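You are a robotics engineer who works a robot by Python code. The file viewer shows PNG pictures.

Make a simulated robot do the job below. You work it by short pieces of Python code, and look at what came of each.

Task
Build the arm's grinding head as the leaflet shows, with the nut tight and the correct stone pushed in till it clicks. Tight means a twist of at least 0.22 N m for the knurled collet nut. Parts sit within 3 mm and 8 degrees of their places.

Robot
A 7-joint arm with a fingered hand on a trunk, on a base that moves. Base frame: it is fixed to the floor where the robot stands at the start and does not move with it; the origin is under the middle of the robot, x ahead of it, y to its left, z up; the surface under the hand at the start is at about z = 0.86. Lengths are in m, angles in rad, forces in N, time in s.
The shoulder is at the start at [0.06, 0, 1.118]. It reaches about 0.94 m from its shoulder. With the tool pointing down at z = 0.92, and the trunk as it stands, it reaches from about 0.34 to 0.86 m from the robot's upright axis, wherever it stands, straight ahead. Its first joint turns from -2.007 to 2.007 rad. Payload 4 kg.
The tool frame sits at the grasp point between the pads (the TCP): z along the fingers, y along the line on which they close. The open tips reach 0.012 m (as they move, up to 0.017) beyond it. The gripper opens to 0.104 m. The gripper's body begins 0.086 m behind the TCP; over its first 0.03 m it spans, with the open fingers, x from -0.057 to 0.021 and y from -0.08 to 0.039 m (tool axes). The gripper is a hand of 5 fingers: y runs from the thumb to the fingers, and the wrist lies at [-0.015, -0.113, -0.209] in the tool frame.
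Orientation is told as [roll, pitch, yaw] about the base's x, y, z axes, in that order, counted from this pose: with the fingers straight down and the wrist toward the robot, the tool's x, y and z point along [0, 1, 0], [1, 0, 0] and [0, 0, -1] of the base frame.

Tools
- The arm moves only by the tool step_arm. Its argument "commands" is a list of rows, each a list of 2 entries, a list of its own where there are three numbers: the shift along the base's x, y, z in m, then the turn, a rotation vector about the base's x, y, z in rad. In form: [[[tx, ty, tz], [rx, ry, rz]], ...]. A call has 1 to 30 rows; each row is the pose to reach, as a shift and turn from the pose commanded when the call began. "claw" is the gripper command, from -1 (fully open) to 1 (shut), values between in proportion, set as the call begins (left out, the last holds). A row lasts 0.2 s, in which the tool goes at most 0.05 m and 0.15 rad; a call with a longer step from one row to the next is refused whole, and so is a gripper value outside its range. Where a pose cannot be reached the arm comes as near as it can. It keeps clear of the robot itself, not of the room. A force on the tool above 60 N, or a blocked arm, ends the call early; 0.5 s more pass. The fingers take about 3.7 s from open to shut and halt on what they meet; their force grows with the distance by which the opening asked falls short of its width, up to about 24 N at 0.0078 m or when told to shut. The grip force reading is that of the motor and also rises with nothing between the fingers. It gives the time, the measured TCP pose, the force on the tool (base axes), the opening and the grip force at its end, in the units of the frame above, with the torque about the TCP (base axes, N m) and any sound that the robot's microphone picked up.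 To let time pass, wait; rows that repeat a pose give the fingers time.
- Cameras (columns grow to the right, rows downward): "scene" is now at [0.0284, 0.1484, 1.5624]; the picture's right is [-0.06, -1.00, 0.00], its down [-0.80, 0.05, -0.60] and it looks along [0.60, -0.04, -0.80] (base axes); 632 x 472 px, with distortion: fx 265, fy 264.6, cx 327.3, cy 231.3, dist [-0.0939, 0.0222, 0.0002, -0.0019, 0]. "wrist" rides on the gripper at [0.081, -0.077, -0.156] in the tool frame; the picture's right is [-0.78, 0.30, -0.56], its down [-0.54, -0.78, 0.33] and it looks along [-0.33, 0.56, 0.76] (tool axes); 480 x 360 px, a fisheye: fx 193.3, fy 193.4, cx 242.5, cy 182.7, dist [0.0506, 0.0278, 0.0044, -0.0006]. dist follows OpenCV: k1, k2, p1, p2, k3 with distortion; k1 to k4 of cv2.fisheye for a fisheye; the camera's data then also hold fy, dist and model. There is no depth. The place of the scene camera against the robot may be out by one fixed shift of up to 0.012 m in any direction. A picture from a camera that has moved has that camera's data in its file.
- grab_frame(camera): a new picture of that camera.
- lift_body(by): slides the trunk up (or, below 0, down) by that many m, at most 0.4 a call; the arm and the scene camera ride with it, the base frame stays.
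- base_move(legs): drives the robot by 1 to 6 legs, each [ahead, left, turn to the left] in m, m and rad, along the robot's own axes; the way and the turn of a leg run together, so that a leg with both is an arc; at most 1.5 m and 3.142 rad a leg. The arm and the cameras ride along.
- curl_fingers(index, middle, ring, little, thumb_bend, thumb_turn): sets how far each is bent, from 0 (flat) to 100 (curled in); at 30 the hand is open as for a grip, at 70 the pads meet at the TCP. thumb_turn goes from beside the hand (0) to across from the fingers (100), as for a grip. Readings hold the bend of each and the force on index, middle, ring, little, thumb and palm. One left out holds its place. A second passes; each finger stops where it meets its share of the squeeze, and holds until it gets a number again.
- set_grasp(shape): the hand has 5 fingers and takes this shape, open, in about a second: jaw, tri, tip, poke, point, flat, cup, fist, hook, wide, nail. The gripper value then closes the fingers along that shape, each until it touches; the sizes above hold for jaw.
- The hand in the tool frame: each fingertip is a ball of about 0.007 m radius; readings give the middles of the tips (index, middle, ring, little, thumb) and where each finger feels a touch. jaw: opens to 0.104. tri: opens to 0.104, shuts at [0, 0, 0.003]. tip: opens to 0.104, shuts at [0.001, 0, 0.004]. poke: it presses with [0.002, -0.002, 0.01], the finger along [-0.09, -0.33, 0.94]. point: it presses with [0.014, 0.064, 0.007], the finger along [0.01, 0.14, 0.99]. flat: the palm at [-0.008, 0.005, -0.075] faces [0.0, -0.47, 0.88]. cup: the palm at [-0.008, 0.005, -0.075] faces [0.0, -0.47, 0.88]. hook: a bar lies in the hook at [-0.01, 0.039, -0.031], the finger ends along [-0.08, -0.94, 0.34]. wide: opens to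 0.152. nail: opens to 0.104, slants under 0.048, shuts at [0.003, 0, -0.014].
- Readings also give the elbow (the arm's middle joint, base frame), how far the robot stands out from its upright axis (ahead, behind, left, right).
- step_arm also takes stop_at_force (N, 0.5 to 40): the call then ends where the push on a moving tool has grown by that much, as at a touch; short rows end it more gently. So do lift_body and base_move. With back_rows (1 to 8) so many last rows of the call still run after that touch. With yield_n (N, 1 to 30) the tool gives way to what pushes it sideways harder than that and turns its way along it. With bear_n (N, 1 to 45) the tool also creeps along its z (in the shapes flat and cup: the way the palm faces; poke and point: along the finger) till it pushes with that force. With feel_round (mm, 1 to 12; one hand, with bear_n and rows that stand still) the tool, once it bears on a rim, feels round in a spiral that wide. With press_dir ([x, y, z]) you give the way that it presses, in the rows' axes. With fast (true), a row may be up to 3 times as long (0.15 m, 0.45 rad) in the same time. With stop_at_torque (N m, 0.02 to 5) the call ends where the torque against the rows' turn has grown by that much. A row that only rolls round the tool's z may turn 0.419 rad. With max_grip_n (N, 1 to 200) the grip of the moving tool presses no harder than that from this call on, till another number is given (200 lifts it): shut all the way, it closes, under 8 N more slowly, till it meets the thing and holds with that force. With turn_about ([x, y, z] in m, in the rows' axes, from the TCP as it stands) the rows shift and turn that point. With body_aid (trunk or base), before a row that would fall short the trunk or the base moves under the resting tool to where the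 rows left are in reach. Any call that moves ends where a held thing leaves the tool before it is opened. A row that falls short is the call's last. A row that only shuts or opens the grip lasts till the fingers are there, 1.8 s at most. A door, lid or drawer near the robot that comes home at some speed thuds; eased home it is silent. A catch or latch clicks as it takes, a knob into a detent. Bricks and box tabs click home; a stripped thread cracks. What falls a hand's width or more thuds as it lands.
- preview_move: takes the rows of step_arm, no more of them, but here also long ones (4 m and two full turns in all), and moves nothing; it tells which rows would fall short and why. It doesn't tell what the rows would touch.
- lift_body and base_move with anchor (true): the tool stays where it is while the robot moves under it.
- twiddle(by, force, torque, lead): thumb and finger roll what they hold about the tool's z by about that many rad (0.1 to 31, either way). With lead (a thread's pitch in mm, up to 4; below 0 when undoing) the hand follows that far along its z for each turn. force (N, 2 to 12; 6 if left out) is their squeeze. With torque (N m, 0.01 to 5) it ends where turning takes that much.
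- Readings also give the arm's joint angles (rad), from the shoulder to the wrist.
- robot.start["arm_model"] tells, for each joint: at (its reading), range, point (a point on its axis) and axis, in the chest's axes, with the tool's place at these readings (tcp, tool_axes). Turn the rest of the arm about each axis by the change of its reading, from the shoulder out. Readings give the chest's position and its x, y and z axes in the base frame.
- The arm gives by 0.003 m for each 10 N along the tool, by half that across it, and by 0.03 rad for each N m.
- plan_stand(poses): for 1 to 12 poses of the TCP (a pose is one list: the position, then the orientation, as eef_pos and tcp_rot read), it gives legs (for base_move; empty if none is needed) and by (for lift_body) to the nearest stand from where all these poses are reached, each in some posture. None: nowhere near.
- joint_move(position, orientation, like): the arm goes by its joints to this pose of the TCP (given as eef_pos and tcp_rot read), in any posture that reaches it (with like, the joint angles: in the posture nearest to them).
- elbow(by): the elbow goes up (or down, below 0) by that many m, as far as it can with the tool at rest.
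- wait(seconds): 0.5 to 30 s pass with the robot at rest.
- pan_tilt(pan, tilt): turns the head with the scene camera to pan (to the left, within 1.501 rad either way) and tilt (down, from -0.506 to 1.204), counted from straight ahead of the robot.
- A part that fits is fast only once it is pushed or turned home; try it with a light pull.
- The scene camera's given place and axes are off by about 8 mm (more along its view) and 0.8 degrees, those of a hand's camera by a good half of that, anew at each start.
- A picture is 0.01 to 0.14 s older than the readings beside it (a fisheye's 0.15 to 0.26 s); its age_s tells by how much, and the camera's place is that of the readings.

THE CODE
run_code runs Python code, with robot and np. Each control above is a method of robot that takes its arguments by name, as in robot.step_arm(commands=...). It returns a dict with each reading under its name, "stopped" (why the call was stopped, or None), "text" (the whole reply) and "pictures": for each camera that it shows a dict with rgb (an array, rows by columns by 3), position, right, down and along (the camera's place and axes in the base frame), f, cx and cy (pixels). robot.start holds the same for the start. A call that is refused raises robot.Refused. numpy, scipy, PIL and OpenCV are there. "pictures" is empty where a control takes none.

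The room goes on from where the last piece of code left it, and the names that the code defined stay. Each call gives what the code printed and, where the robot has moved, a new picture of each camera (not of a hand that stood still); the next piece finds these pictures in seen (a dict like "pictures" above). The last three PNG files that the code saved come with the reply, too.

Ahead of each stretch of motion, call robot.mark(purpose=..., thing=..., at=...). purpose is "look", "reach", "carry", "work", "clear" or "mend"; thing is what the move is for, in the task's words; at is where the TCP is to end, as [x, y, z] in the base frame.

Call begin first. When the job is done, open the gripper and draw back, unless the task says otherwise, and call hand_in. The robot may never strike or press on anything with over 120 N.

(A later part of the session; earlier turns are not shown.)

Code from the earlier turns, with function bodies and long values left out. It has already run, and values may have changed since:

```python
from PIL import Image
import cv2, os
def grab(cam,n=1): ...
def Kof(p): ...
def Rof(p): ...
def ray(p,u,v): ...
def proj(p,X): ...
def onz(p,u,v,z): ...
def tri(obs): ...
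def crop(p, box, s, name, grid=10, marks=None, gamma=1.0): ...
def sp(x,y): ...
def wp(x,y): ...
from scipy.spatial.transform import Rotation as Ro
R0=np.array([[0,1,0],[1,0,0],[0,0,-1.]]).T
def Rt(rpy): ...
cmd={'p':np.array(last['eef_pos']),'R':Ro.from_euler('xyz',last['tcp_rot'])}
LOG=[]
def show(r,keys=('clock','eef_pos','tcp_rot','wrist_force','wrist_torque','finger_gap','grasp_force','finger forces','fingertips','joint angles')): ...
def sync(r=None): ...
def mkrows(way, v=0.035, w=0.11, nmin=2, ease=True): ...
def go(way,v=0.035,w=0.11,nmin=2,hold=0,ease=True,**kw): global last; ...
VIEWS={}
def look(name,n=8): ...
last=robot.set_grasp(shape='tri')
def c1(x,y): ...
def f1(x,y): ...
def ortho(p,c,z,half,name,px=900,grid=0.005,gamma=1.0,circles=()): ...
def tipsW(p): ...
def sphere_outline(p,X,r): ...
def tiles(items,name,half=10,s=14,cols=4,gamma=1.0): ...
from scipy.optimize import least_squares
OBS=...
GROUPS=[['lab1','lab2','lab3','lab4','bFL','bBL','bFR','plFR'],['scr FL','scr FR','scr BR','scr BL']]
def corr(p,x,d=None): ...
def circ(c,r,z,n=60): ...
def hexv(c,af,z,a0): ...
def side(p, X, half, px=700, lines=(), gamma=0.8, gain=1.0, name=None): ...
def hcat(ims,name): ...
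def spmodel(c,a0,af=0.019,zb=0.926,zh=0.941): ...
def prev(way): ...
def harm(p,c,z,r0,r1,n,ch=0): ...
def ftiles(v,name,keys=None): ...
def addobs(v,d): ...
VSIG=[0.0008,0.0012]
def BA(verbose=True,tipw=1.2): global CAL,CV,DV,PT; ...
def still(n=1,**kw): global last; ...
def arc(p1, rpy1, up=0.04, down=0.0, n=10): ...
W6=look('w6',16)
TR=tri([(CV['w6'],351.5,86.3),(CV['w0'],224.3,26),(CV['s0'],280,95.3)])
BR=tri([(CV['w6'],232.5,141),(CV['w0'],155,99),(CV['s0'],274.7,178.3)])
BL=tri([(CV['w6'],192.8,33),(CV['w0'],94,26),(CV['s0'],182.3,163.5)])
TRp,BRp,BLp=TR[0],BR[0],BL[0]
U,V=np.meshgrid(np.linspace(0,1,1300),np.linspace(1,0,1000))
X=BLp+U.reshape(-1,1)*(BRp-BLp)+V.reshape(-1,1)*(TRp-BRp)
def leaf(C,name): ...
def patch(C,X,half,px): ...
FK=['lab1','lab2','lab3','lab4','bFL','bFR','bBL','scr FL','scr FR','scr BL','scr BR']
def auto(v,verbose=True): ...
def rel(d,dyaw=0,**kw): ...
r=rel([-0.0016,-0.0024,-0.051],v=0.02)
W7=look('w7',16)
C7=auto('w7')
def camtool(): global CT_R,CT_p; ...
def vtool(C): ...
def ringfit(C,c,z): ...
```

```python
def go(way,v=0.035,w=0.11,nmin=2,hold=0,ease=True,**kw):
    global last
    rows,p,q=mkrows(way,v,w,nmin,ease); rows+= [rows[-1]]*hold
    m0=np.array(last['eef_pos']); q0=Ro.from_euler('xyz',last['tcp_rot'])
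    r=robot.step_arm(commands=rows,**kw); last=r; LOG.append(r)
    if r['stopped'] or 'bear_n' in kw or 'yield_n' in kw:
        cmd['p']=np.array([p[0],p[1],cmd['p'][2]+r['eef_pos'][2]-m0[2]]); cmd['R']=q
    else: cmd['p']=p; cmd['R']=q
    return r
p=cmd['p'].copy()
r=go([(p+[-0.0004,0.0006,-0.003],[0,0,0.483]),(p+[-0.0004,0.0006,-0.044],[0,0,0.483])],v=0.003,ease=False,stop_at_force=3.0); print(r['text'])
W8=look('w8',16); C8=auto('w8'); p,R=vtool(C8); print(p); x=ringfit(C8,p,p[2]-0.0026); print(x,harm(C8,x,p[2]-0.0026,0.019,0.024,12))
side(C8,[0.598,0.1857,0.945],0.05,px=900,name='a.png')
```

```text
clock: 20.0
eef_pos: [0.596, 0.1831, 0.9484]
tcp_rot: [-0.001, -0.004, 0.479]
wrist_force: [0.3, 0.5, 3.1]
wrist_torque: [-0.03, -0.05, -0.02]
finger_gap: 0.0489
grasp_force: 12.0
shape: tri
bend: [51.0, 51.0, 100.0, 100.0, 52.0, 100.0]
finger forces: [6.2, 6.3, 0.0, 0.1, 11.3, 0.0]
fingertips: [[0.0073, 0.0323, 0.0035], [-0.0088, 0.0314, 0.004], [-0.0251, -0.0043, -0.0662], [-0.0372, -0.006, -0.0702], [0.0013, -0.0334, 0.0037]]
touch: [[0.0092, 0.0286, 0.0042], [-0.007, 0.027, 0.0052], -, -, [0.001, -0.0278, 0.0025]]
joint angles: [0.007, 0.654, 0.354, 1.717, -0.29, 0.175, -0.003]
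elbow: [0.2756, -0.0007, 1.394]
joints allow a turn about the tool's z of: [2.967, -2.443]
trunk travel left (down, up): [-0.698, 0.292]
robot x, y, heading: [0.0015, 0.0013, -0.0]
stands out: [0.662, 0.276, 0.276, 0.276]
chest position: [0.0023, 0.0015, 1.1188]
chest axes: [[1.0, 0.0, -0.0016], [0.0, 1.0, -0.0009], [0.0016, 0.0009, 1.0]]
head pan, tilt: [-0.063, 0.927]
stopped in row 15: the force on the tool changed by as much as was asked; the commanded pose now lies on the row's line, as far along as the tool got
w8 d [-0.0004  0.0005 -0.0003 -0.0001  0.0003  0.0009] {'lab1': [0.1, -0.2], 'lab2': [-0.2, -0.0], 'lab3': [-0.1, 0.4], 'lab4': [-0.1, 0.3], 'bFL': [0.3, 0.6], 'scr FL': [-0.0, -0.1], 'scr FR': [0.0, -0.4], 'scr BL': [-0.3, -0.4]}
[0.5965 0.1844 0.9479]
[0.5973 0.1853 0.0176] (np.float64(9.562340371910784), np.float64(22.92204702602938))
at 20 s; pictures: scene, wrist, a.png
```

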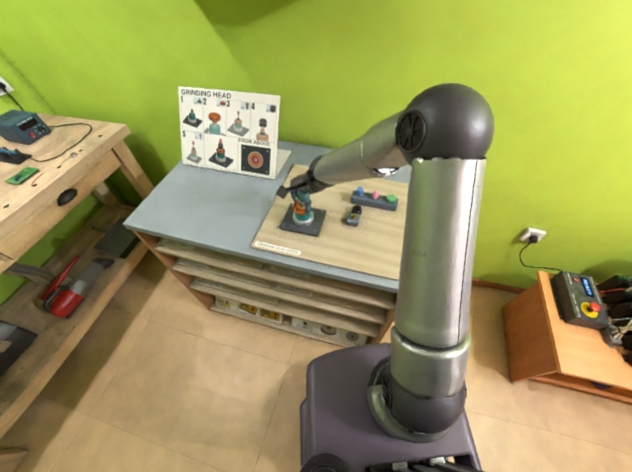

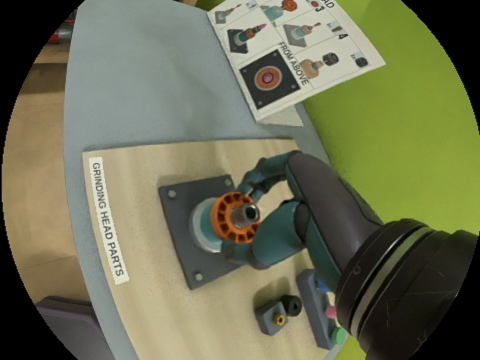

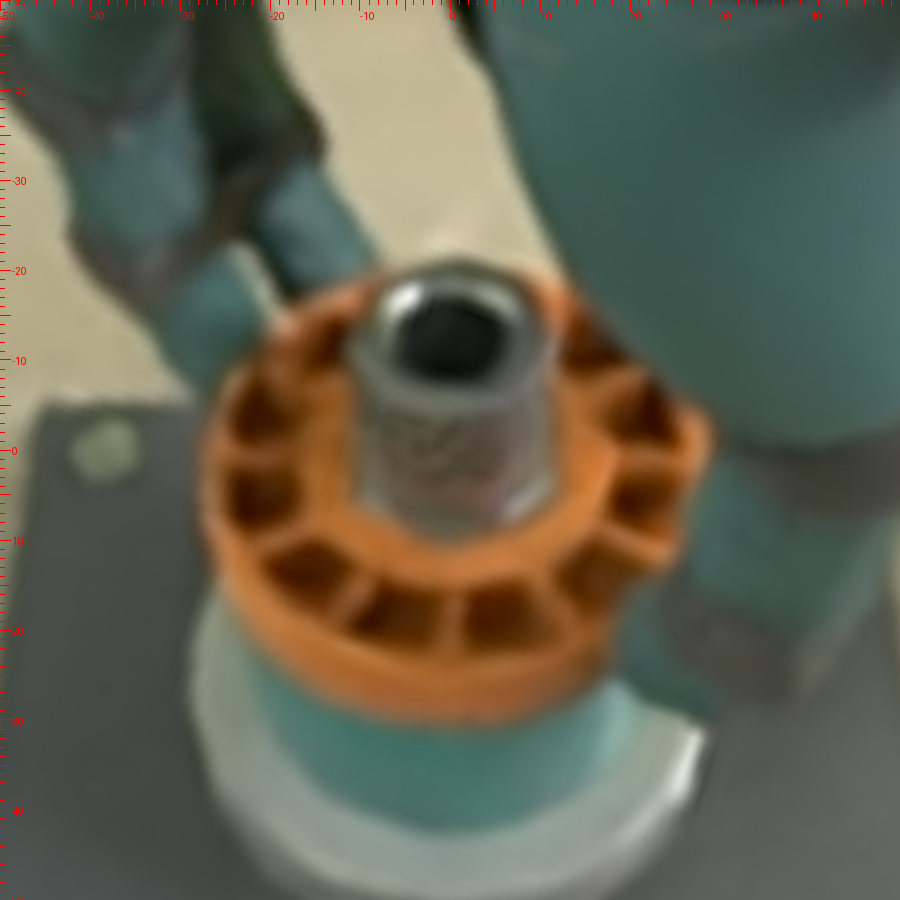

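```python
OBS['w8']['spindle top']=tuple(proj(C8,PT['spindle top'])[0])
for v in ('w7',): OBS[v].pop('bBL',None)
def vcat(ims):
    o=Image.new('RGB',(max(i.width for i in ims),sum(i.height for i in ims))); y=0
    for i in ims: o.paste(i,(0,y)); y+=i.height
    return o
def multi(X,half,vs,name,px=450,lines=(),gamma=0.7,gain=1.0):
    ims=[side(CV[v],X,half,px=px,lines=lines,gamma=gamma,gain=gain) for v in vs]
    hcat([vcat(ims[i:i+2]) for i in range(0,len(ims),2)],name)
    for v in vs:
        d=np.array(X)-CV[v]['position']; print(v,'az',np.degrees(np.arctan2(d[1],d[0])).round(1),'el',np.degrees(np.arcsin(-d[2]/np.linalg.norm(d))).round(1),end='; ')
    print()
vs=['w2','w3','w4','w5','w6','w8']
c=PT['collet']; multi(c,0.03,vs,'a.png',lines=[circ(c,0.006,c[2])])
multi([0.615,0.008,0.895],0.03,vs,'b.png',gamma=0.5)
multi([0.662,-0.06,0.92],0.03,vs,'c.png')
```

```text
w2 az -29.9 el 38.1; w3 az -11.2 el 47.4; w4 az -6.8 el 41.5; w5 az -8.0 el 40.2; w6 az -65.6 el 53.2; w8 az -64.4 el 43.7; 
w2 az -29.0 el 34.3; w3 az -13.1 el 42.9; w4 az -9.4 el 37.2; w5 az -10.4 el 35.9; w6 az -60.6 el 50.3; w8 az -59.4 el 40.9; 
w2 az -35.9 el 23.2; w3 az -24.8 el 31.5; w4 az -22.1 el 26.1; w5 az -22.8 el 24.7; w6 az -59.3 el 39.7; w8 az -58.4 el 29.9;
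at 20 s; pictures: a.png, b.png, c.png
```

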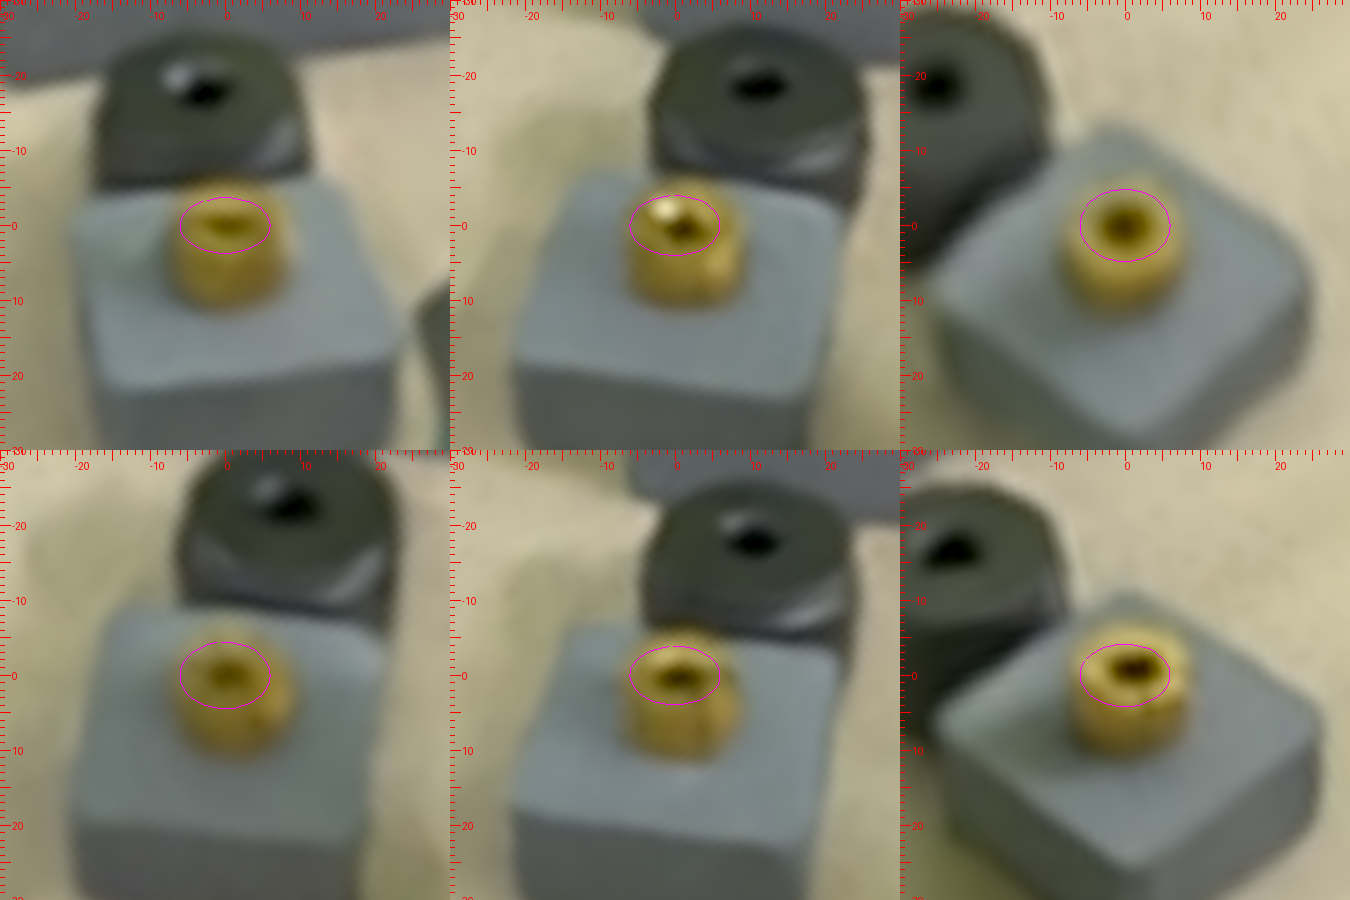

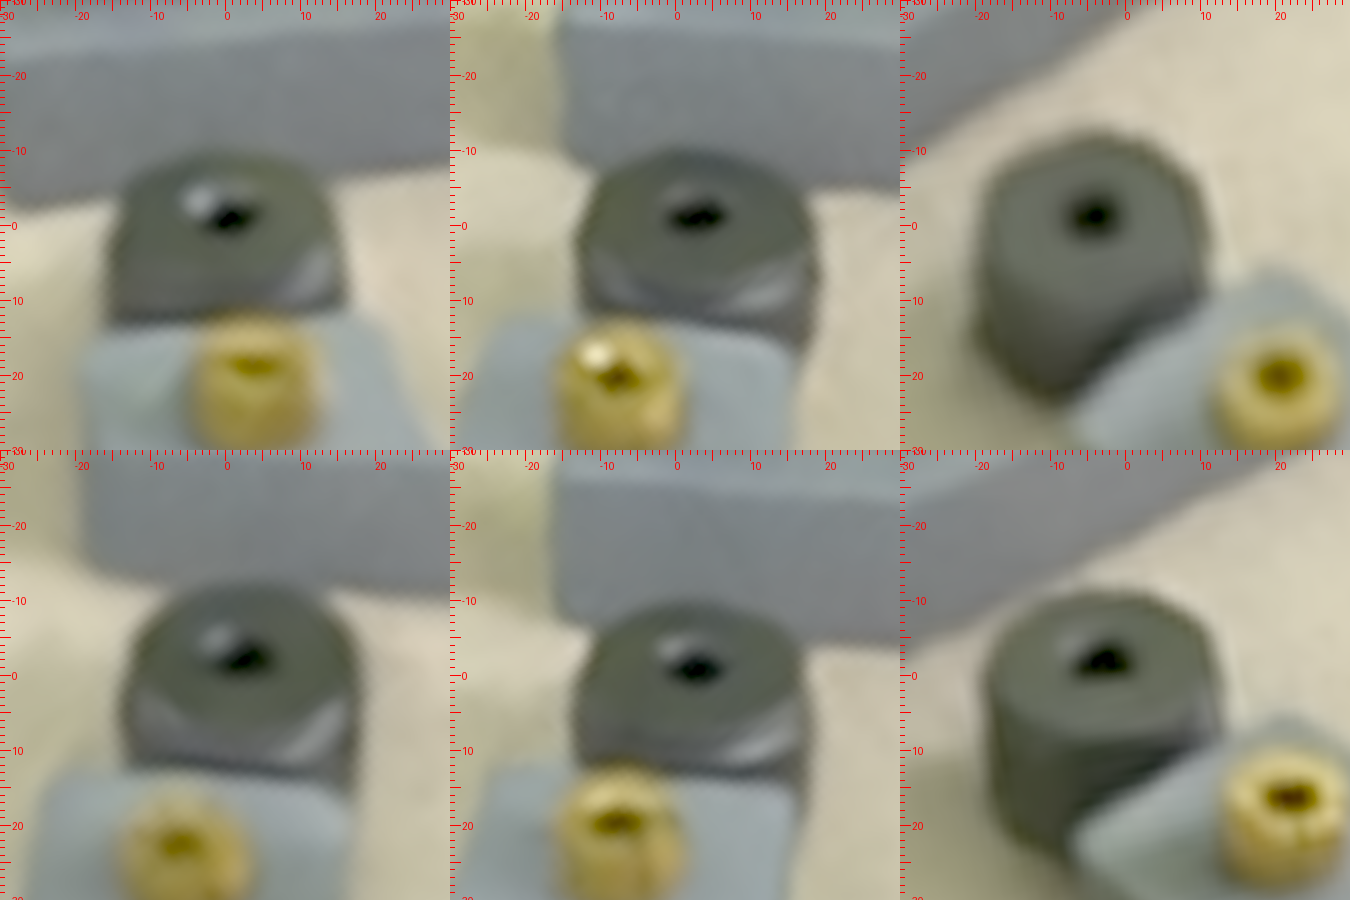

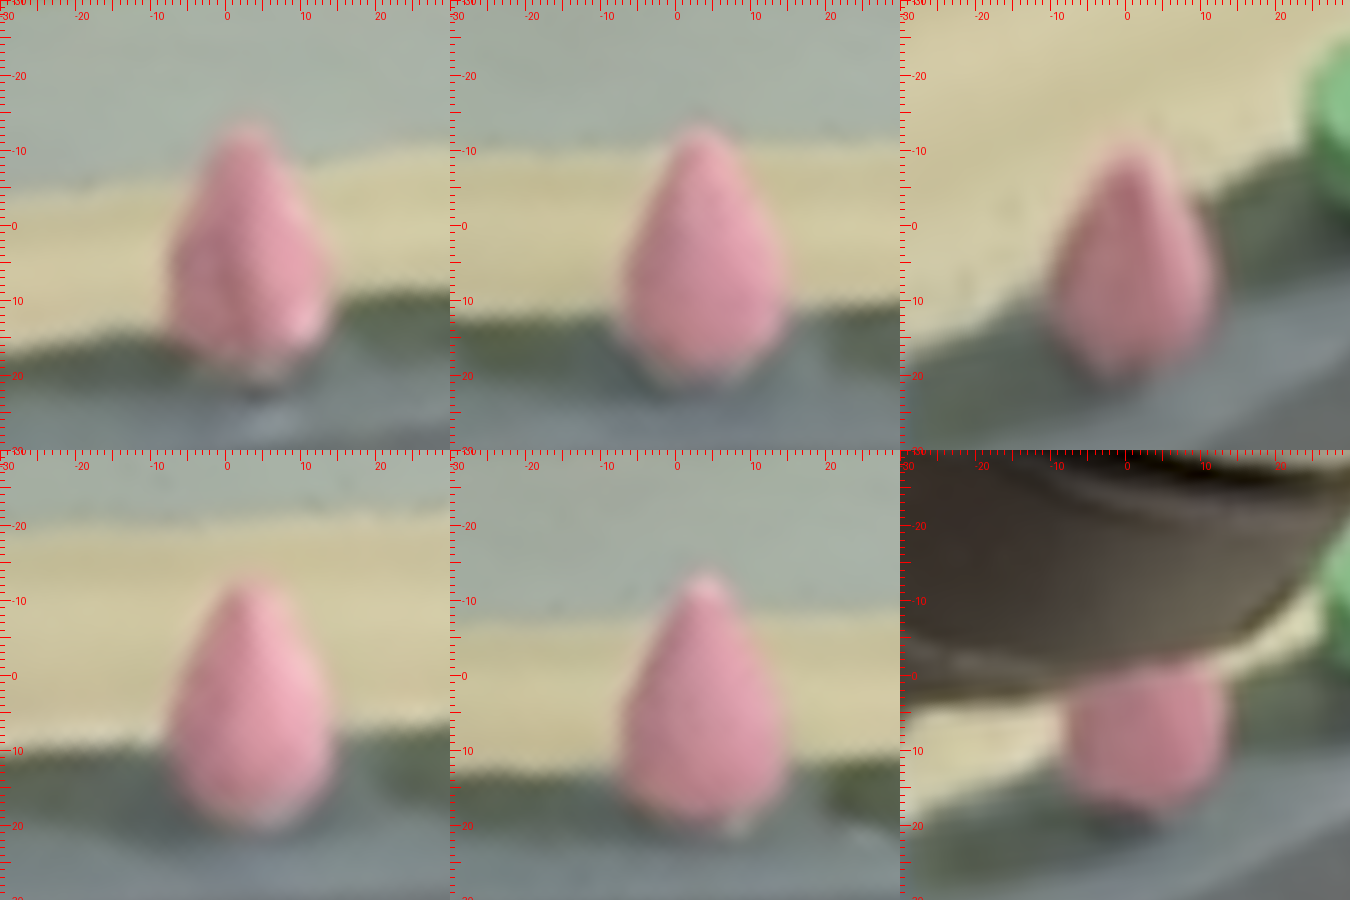

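```python
def sideobs(v,X,a_mm,b_mm):
    p=CV[v]; X=np.array(X,float); d=X-p['position']; d/=np.linalg.norm(d); a=np.cross(d,[0,0,1]); a/=np.linalg.norm(a); b=np.cross(d,a)
    return tuple(proj(p,X+a*a_mm/1e3+b*b_mm/1e3)[0])
def addside(k,X,d,px=450,half=30):
    for v,(x,y) in d.items(): OBS.setdefault(v,{})[k]=sideobs(v,X,((x%px)/px*2-1)*half,((y%px)/px*2-1)*half)
addside('collet',PT['collet'],{'w2':(228,225),'w3':(228,676),'w4':(680,226),'w5':(679,677),'w6':(1124,227),'w8':(1132,668)})
addside('nut',[0.615,0.008,0.895],{'w2':(227,214),'w3':(242,656),'w4':(695,214),'w5':(695,665),'w6':(1094,213),'w8':(1102,658)})
addside('pink',[0.662,-0.06,0.92],{'w2':(248,130),'w3':(247,588),'w4':(704,134),'w5':(704,580),'w6':(1130,156)})
BA(['spindle top','collet','nut','pink']); camtool()
robot.mark(purpose='clear',thing='orange fan ring',at=[0.596,0.183,0.99])
cmd['p']=np.array([0.5962,0.1835,0.9480])
rows=[[[0,0,0.0005],[0,0,0]]]*2+[[[0,0,z],[0,0,0]] for z in (0.003,0.012,0.027,0.042)]
last=robot.step_arm(commands=[[[0,0,0],[0,0,0]]]+rows[2:],claw=-0.27); cmd['p']=cmd['p']+[0,0,0.042]; show(last,('eef_pos','finger_gap','wrist_force'))
c=PT['collet']
robot.mark(purpose='reach',thing='collet',at=[c[0],c[1],0.899])
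r=go(arc([c[0],c[1],0.925],[0,0,0.8],up=0.02,down=0.07),v=0.032,w=0.09,claw=0.42); show(r)
W9=look('w9',16); C9=auto('w9'); print(vtool(C9)[0])
crop(W9,(0,0,400,360),3,'a.png',marks=proj(C9,list(PT.values())),grid=20)
side(C9,c,0.04,px=900,name='b.png',lines=[circ(c,0.008,c[2]),circ(c,0.008,c[2]-0.01),circ(PT['nut'],0.004,PT['nut'][2])])
s=PT['spindle top']
side(C9,[s[0],s[1],0.945],0.04,px=900,name='c.png',lines=[circ(s,0.006,s[2]),circ(s,0.0275,0.9445)])
```

```text
cal [ 0.0032 -0.001  -0.0063 -0.0113 -0.0035  0.004   0.0003  0.0052  0.007
  0.0057  0.0081  0.0045] 
sd  [0.0007 0.0007 0.0011 0.0022 0.0025 0.0023 0.0044 0.0039 0.0027 0.0047
 0.0052 0.0034] cost 57.97933493773781
{'w1': array([ 0.0006,  0.0001, -0.0002,  0.0011,  0.0001, -0.0004]), 'w0': array([-0.    , -0.0007, -0.0005, -0.0007,  0.0002, -0.0006]), 's0': array([-0.    , -0.    , -0.0001, -0.0001, -0.0001, -0.0001]), 'w2': array([-0.0001,  0.0002,  0.0005,  0.0002,  0.    , -0.0001]), 'w3': array([ 0.0007, -0.0009, -0.0007, -0.0006, -0.0006,  0.001 ]), 'w6': array([-0.0009, -0.0002,  0.0003, -0.0009,  0.    , -0.0016]), 'w4': array([-0.0001, -0.0001,  0.001 , -0.0003,  0.0001,  0.0003]), 'w5': array([-0.0002,  0.0006,  0.0003,  0.0003,  0.0001,  0.    ]), 'w7': array([ 0.0002,  0.0014,  0.0015,  0.0007, -0.0002,  0.0001]), 'w8': array([-0.0001, -0.0001, -0.001 ,  0.0003,  0.0004,  0.0007])}
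collet [0.5842 0.0206 0.8973] [0.001  0.0009 0.0012] {'w0': [0.2, 0.2], 'w2': [0.1, 0.1], 'w3': [-0.0, -0.0], 'w6': [-0.1, 0.1], 'w4': [-0.0, -0.1], 'w5': [0.1, -0.1], 'w8': [-0.3, -0.3]}
nut [0.6209 0.004  0.892 ] [0.0012 0.001  0.0013] {'w2': [-0.0, 0.0], 'w3': [-0.2, 0.0], 'w6': [0.2, 0.2], 'w4': [0.1, 0.0], 'w5': [0.0, -0.1], 'w8': [-0.2, -0.1]}
pink [ 0.662  -0.0639  0.9324] [0.0018 0.0014 0.0014] {'w2': [-0.2, -0.0], 'w3': [0.2, 0.1], 'w6': [0.8, 0.3], 'w4': [-0.1, -0.1], 'w5': [-0.3, 0.1]}
spindle top [0.5982 0.1852 0.9652] [0.001  0.0008 0.0011] {'w1': [-0.1, 0.1], 'w0': [-0.1, 0.0], 's0': [-0.0, -0.1], 'w2': [0.0, 0.0], 'w3': [-0.0, -0.0], 'w8': [0.1, -0.0]}
stopped: None
  eef_pos [0.5967, 0.1838, 0.9862]
  finger_gap 0.0667
  wrist_force [0.2, -0.3, -0.8]
stopped: None
  clock 24.5
  eef_pos [0.5827, 0.0208, 0.9239]
  tcp_rot [0.0, 0.001, 0.8]
  wrist_force [-0.9, -0.5, -0.4]
  wrist_torque [0.0, 0.0, 0.02]
  finger_gap 0.0321
  grasp_force 0.0
  finger forces [0.0, 0.0, 0.0, 0.0, 0.1, 0.1]
  fingertips [[0.0083, 0.0222, 0.0043], [-0.0084, 0.0229, 0.003], [-0.0252, -0.0076, -0.0548], [-0.0354, -0.0075, -0.0615], [-0.0001, -0.0235, 0.0032]]
  joint angles [0.787, 0.906, 0.897, 1.709, -0.283, 0.405, -0.819]
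w9 d [-0.0009 -0.0004  0.001   0.0003 -0.     -0.0005] {'lab1': [-0.0, -0.1], 'lab2': [0.2, 0.0], 'lab3': [0.0, -0.0], 'lab4': [-0.2, -0.2], 'bBL': [0.5, 0.1], 'scr FL': [-0.2, -0.1], 'scr FR': [-0.0, 0.5]}
[0.5832 0.0188 0.9246]
at 24 s; pictures: scene, wrist, a.png, b.png, c.png
```

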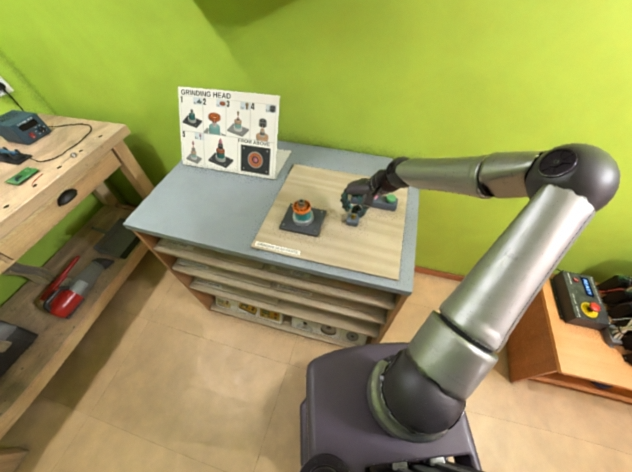

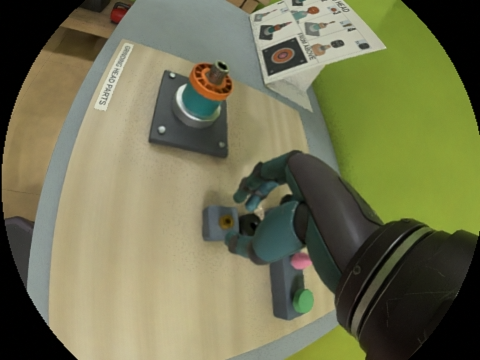

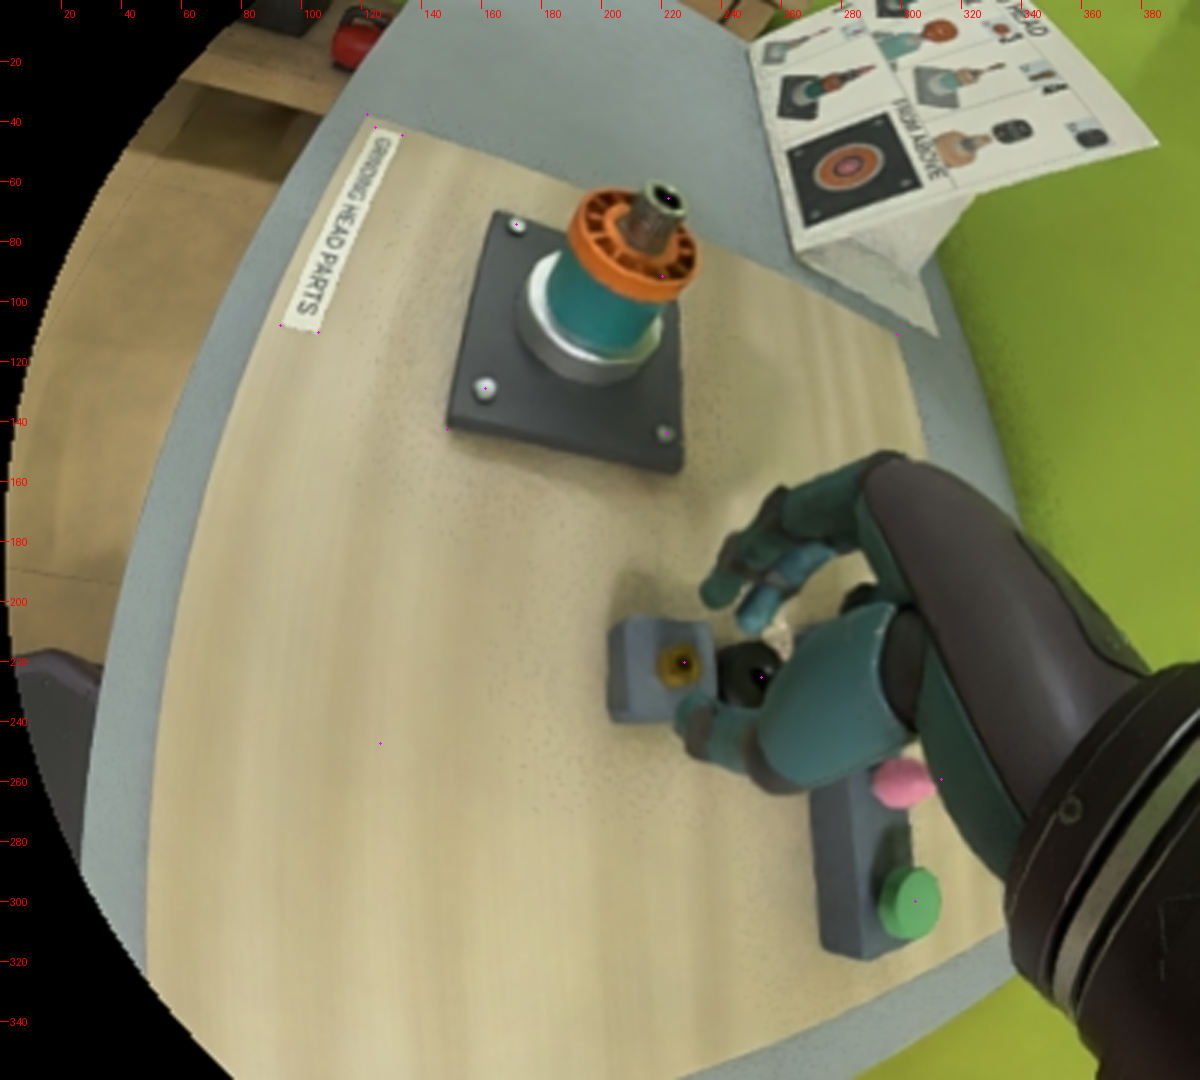

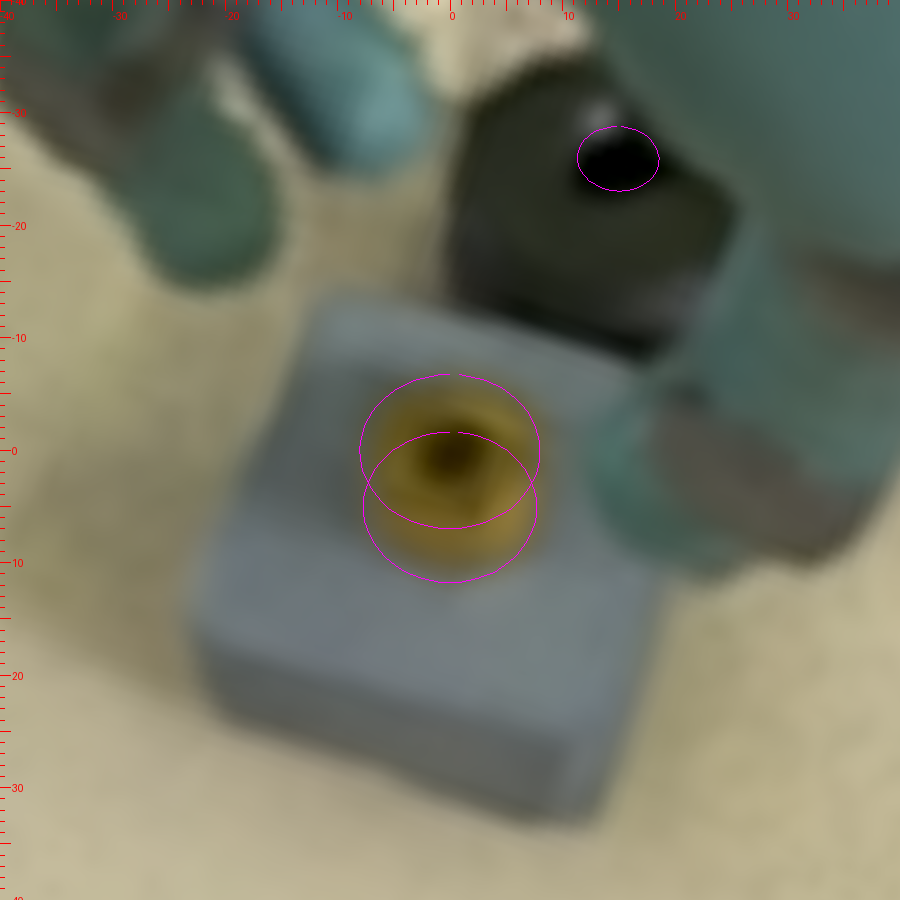

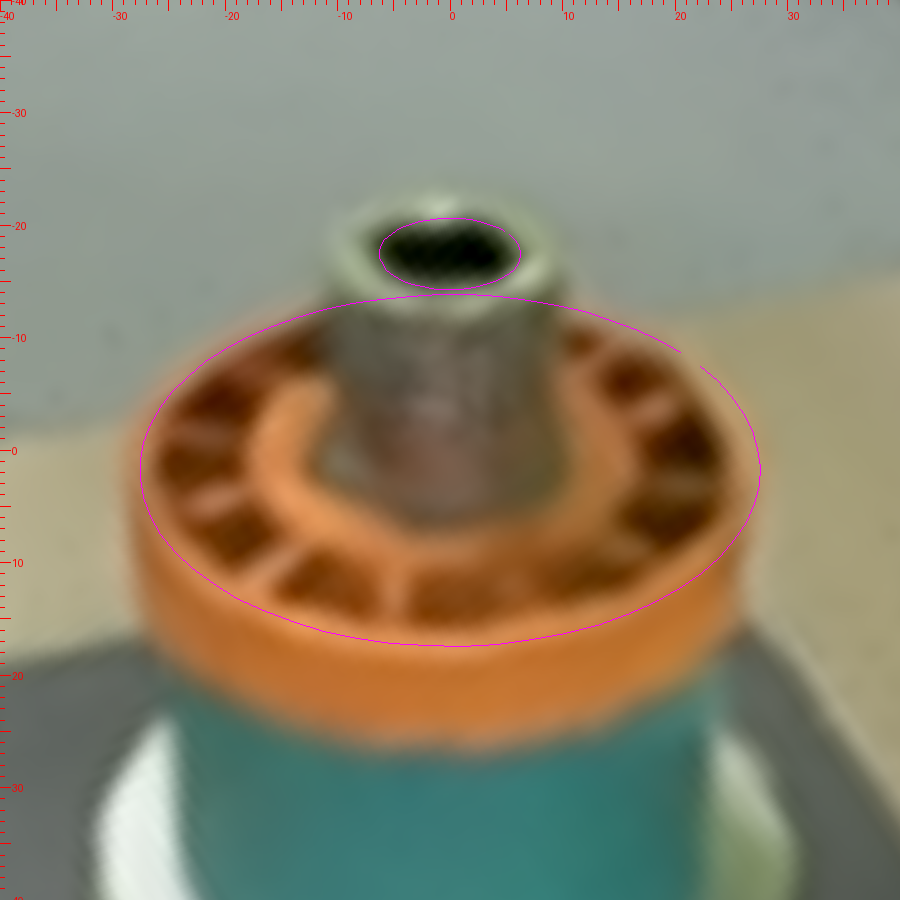

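```python
OBS['w9']['collet']=sideobs('w9',c,-0.1,0.4); OBS['w9']['spindle top']=sideobs('w9',[s[0],s[1],0.945],-0.7,-17.5); OBS['w9']['nut']=sideobs('w9',c,15,-25.7)
p=cmd['p'].copy()
r=go([(p+[0.0008,0.0011,-0.008],[0,0,0.8]),(p+[0.0008,0.0011,-0.027],[0,0,0.8])],v=0.0025,ease=False,stop_at_force=2.0); print(r['text'])
W10=look('w10',16); C10=auto('w10'); tp,R=vtool(C10); print(tp,R.T@(c-tp))
side(C10,c,0.04,px=900,name='b.png',lines=[circ(c,0.008,c[2]),circ(PT['nut'],0.004,PT['nut'][2])])
```

```text
clock: 27.3
eef_pos: [0.5857, 0.0205, 0.9016]
tcp_rot: [0.0, 0.001, 0.8]
wrist_force: [0.1, 0.0, 0.8]
wrist_torque: [0.04, 0.02, 0.02]
finger_gap: 0.0322
grasp_force: 0.1
shape: tri
bend: [58.0, 59.0, 95.0, 96.0, 58.0, 100.0]
finger forces: [0.0, 0.1, 0.1, 0.1, 0.1, 0.0]
fingertips: [[0.0083, 0.0222, 0.0043], [-0.0084, 0.0229, 0.003], [-0.0252, -0.0076, -0.0548], [-0.0354, -0.0075, -0.0615], [-0.0001, -0.0235, 0.0032]]
joint angles: [0.764, 0.949, 0.866, 1.705, -0.298, 0.365, -0.826]
elbow: [0.2637, -0.1958, 1.3215]
joints allow a turn about the tool's z of: [4.189, -2.793]
trunk travel left (down, up): [-0.698, 0.292]
robot x, y, heading: [0.0015, 0.0013, -0.0]
stands out: [0.646, 0.276, 0.276, 0.277]
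chest position: [0.0019, -0.0007, 1.1189]
chest axes: [[1.0, 0.0, -0.0016], [0.0, 1.0, 0.0], [0.0016, 0.0, 1.0]]
head pan, tilt: [-0.063, 0.927]
stopped in row 11: the force on the tool changed by as much as was asked; the commanded pose now lies on the row's line, as far along as the tool got
w10 d [-0.0006 -0.0005  0.0005 -0.0001 -0.0006  0.    ] {'lab1': [0.0, 0.0], 'lab2': [0.1, 0.1], 'lab3': [-0.0, 0.1], 'lab4': [-0.3, -0.0], 'bBL': [0.4, -0.1], 'scr FL': [-0.0, -0.1], 'scr FR': [0.0, -0.0]}
[0.5848 0.0201 0.9019] [ 0.0008 -0.      0.0045]
at 27 s; pictures: scene, wrist, b.png
```

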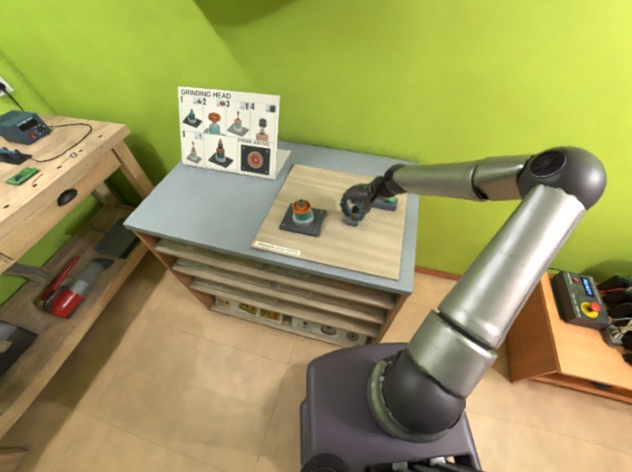

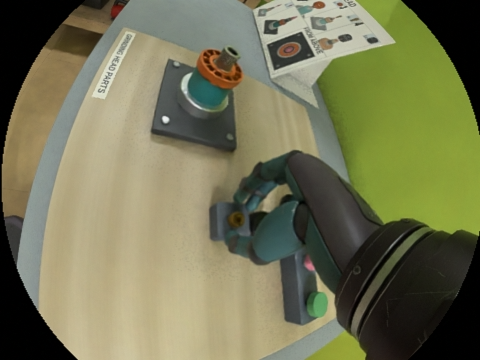

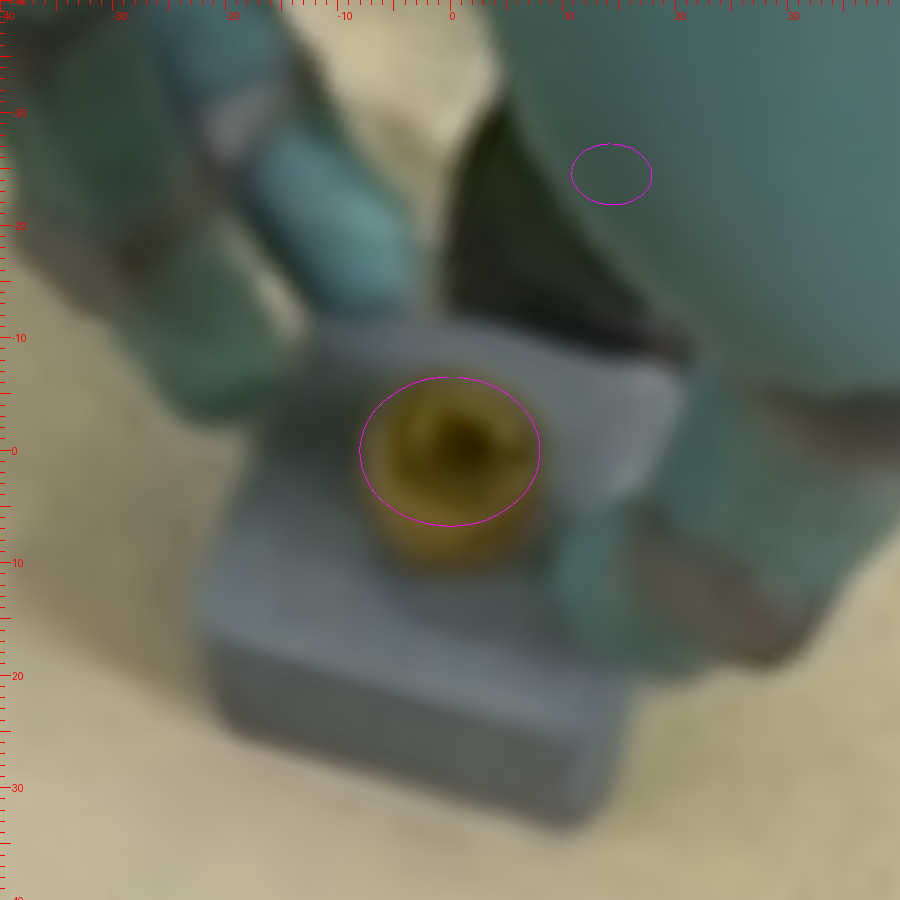

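```python
def sq(c,a,z,ang=-18.2):
    t=np.radians(ang+45+90*np.arange(5)); r=a/np.sqrt(2); return np.stack([c[0]+r*np.cos(t),c[1]+r*np.sin(t),np.full(5,z)],1)
L=[sq(c,0.039,0.8893),circ(c,0.0065,0.8990),circ(c,0.0075,0.8893)]
multi(c-[0,0,0.004],0.028,['w2','w3','w4','w5','w8','w9'],'a.png',lines=L)
multi(c-[0,0,0.003],0.014,['w2','w3','w4','w5','w8','w9'],'b.png',gamma=0.9,gain=1.3)
# leaflet inset of the collet
def leafzoom(v,u0,u1,v0,v1,n=500):
    U,V=np.meshgrid(np.linspace(u0,u1,n)/1300,1-np.linspace(v0,v1,n)/1000)
    X=BLp+U.reshape(-1,1)*(BRp-BLp)+V.reshape(-1,1)*(TRp-BRp); C=CV[v]
    uv=proj(C,X).reshape(n,n,2).astype(np.float32)
    return Image.fromarray(np.clip(cv2.remap(C['f32'],uv[...,0],uv[...,1],cv2.INTER_CUBIC)*1.2,0,255).astype(np.uint8))
hcat([vcat([leafzoom(v,820,970,85,235,450),leafzoom(v,960,1260,250,550,450)]) for v in ('w6','w7','w8')],'c.png')
```

```text
w2 az -30.1 el 38.9; w3 az -11.4 el 48.0; w4 az -7.1 el 42.3; w5 az -8.2 el 41.0; w8 az -64.6 el 44.2; w9 az -0.0 el 59.4; 
w2 az -30.1 el 38.7; w3 az -11.4 el 47.9; w4 az -7.1 el 42.1; w5 az -8.2 el 40.8; w8 az -64.6 el 44.0; w9 az -0.0 el 59.2;
at 27 s; pictures: a.png, b.png, c.png
```

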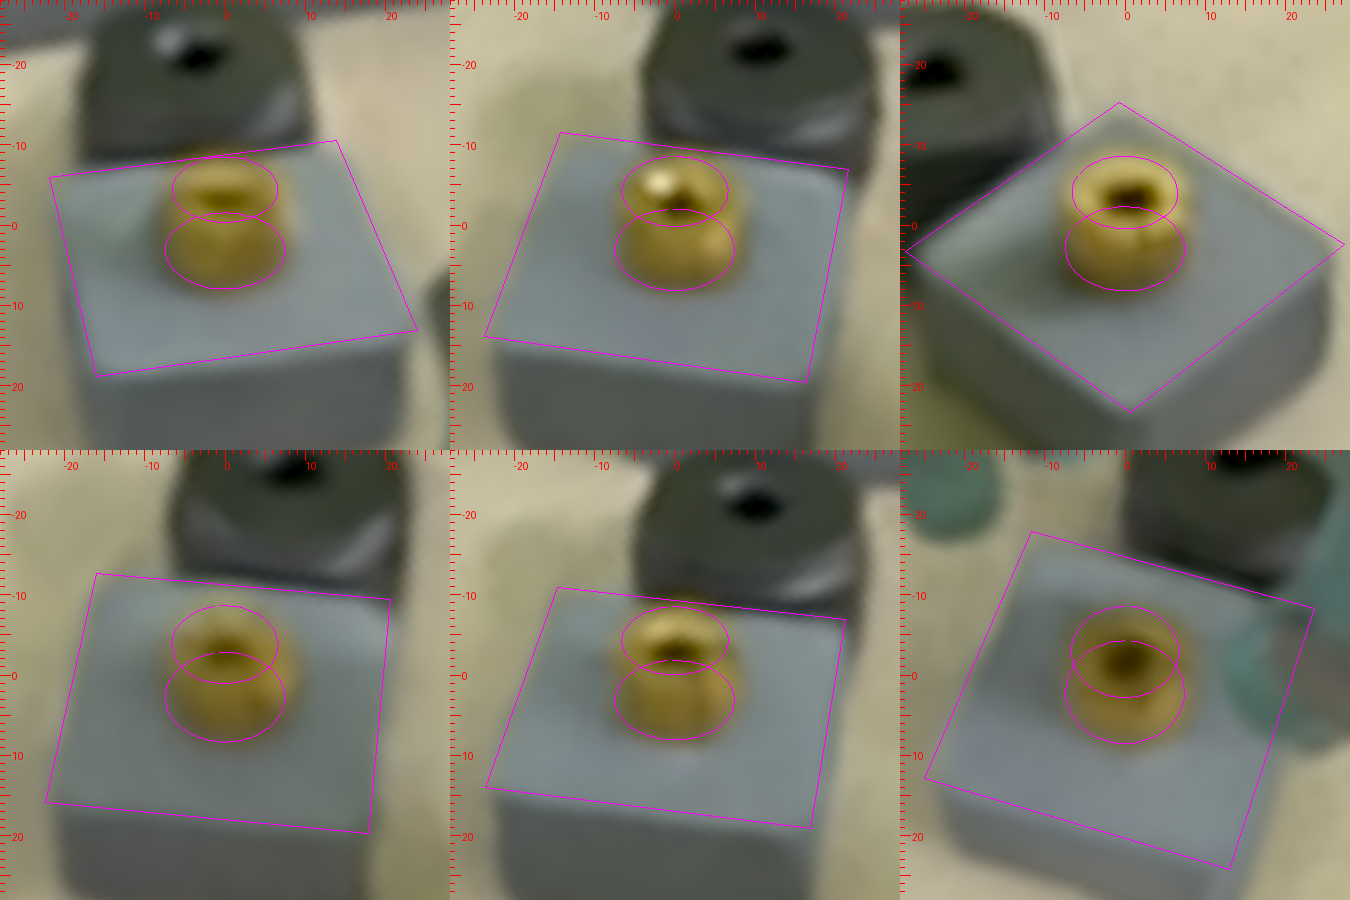

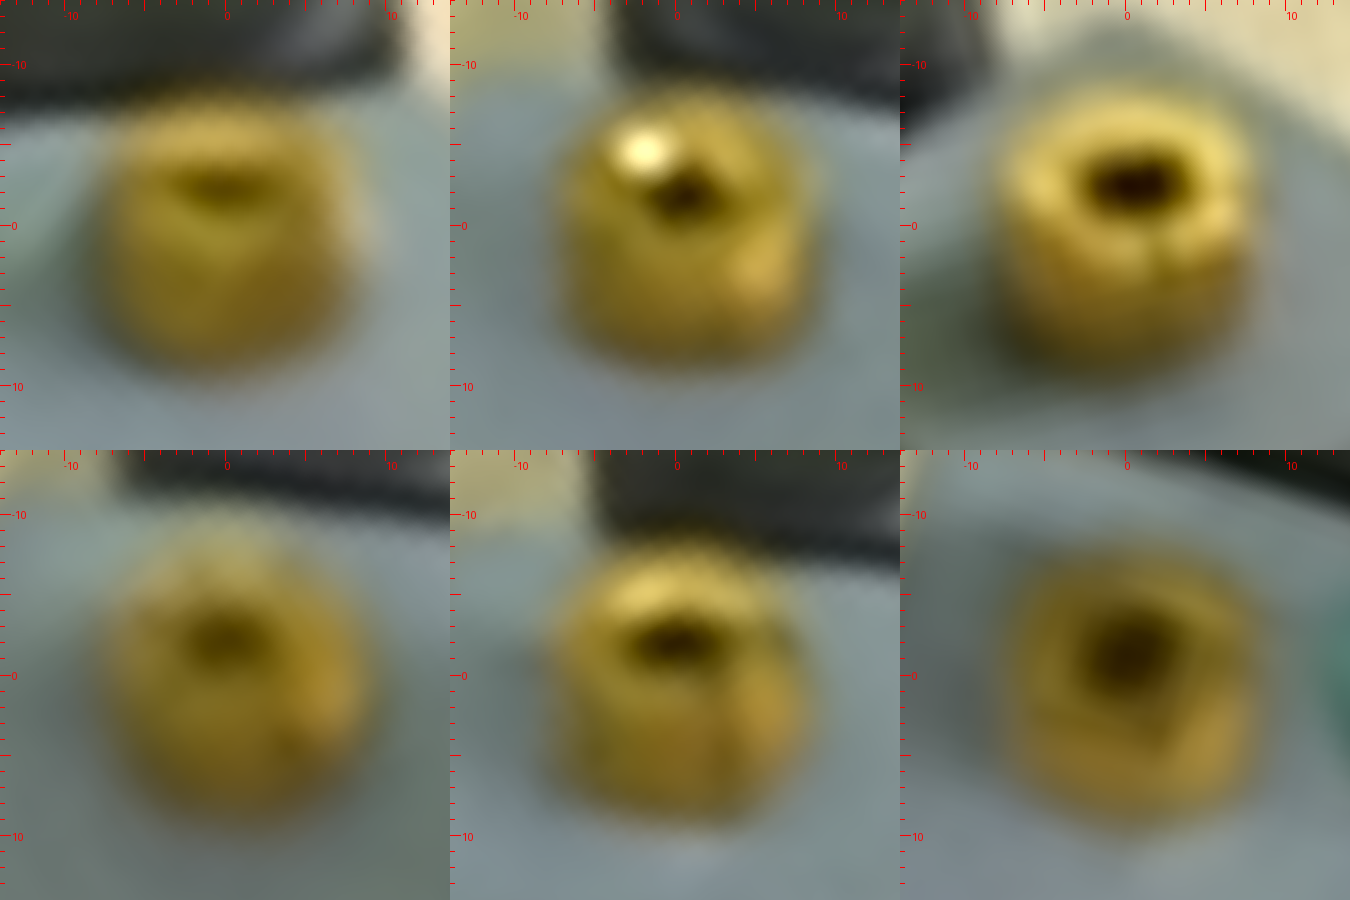

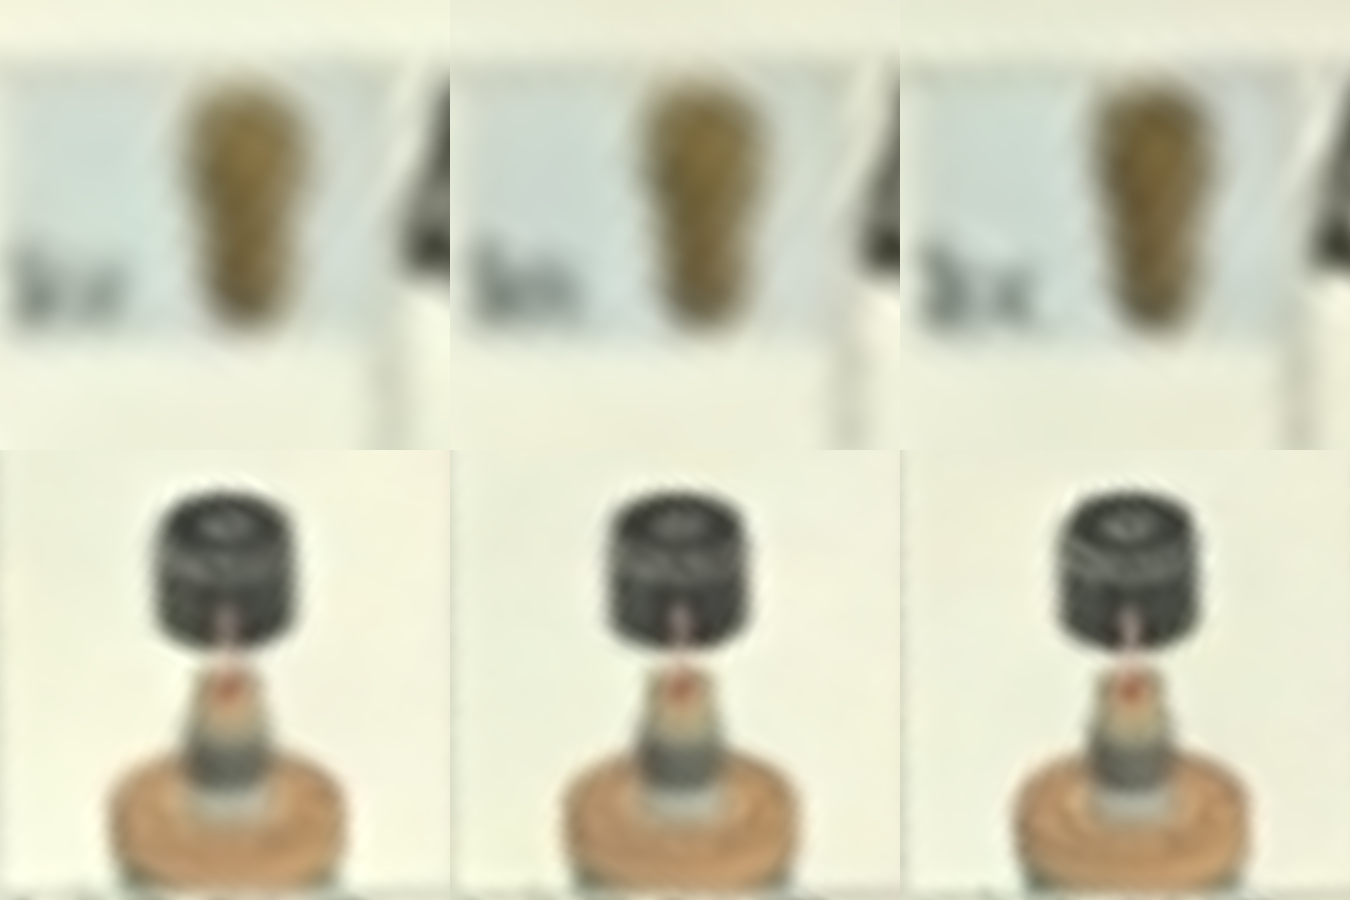

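```python
r=rel([-0.0003,0.0002,-0.0007],nmin=1,ease=False,hold=6,claw=1,max_grip_n=7); print(r['text'])
W11=look('w11',16); C11=auto('w11'); tp,R=vtool(C11); print(tp,R.T@(c-tp))
side(C11,c,0.03,px=900,name='b.png',lines=[circ(c,0.008,c[2])])
```

```text
clock: 30.5
eef_pos: [0.5869, 0.0215, 0.9018]
tcp_rot: [0.0, 0.001, 0.8]
wrist_force: [3.1, 1.7, 3.2]
mean force: [2.91, 1.53, 2.25]
wrist_torque: [0.03, -0.01, 0.0]
finger_gap: 0.008
grasp_force: 7.0
shape: tri
bend: [70.0, 71.0, 100.0, 100.0, 62.0, 100.0]
finger forces: [4.3, 5.7, 0.0, 0.0, 5.3, 0.0]
fingertips: [[0.0093, 0.0056, 0.0039], [-0.0079, 0.0035, 0.0038], [-0.0253, -0.0064, -0.0652], [-0.0369, -0.0066, -0.0702], [0.0003, -0.018, 0.002]]
touch: [[0.0058, 0.0032, 0.0051], [-0.0049, 0.0008, 0.0037], -, -, [0.0017, -0.0125, 0.0037]]
joint angles: [0.763, 0.949, 0.866, 1.703, -0.298, 0.363, -0.826]
elbow: [0.267, -0.1969, 1.322]
joints allow a turn about the tool's z of: [4.189, -2.793]
trunk travel left (down, up): [-0.698, 0.292]
robot x, y, heading: [0.0015, 0.0013, -0.0]
stands out: [0.647, 0.276, 0.276, 0.277]
chest position: [0.0021, -0.0005, 1.1189]
chest axes: [[1.0, 0.0, -0.0018], [0.0, 1.0, -0.0001], [0.0018, 0.0001, 1.0]]
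head pan, tilt: [-0.063, 0.927]
w11 d [-0.003  -0.0004 -0.0006 -0.0006  0.0003 -0.0005] {'lab1': [0.0, 0.1], 'lab2': [0.0, 0.1], 'lab3': [0.0, -0.0], 'lab4': [0.0, -0.1], 'bBL': [0.3, 0.3], 'scr FL': [-0.2, -0.1], 'scr FR': [-0.2, 0.1]}
[0.5852 0.0198 0.9031] [ 0.0013 -0.0002  0.0058]
at 31 s; pictures: scene, wrist, b.png
```

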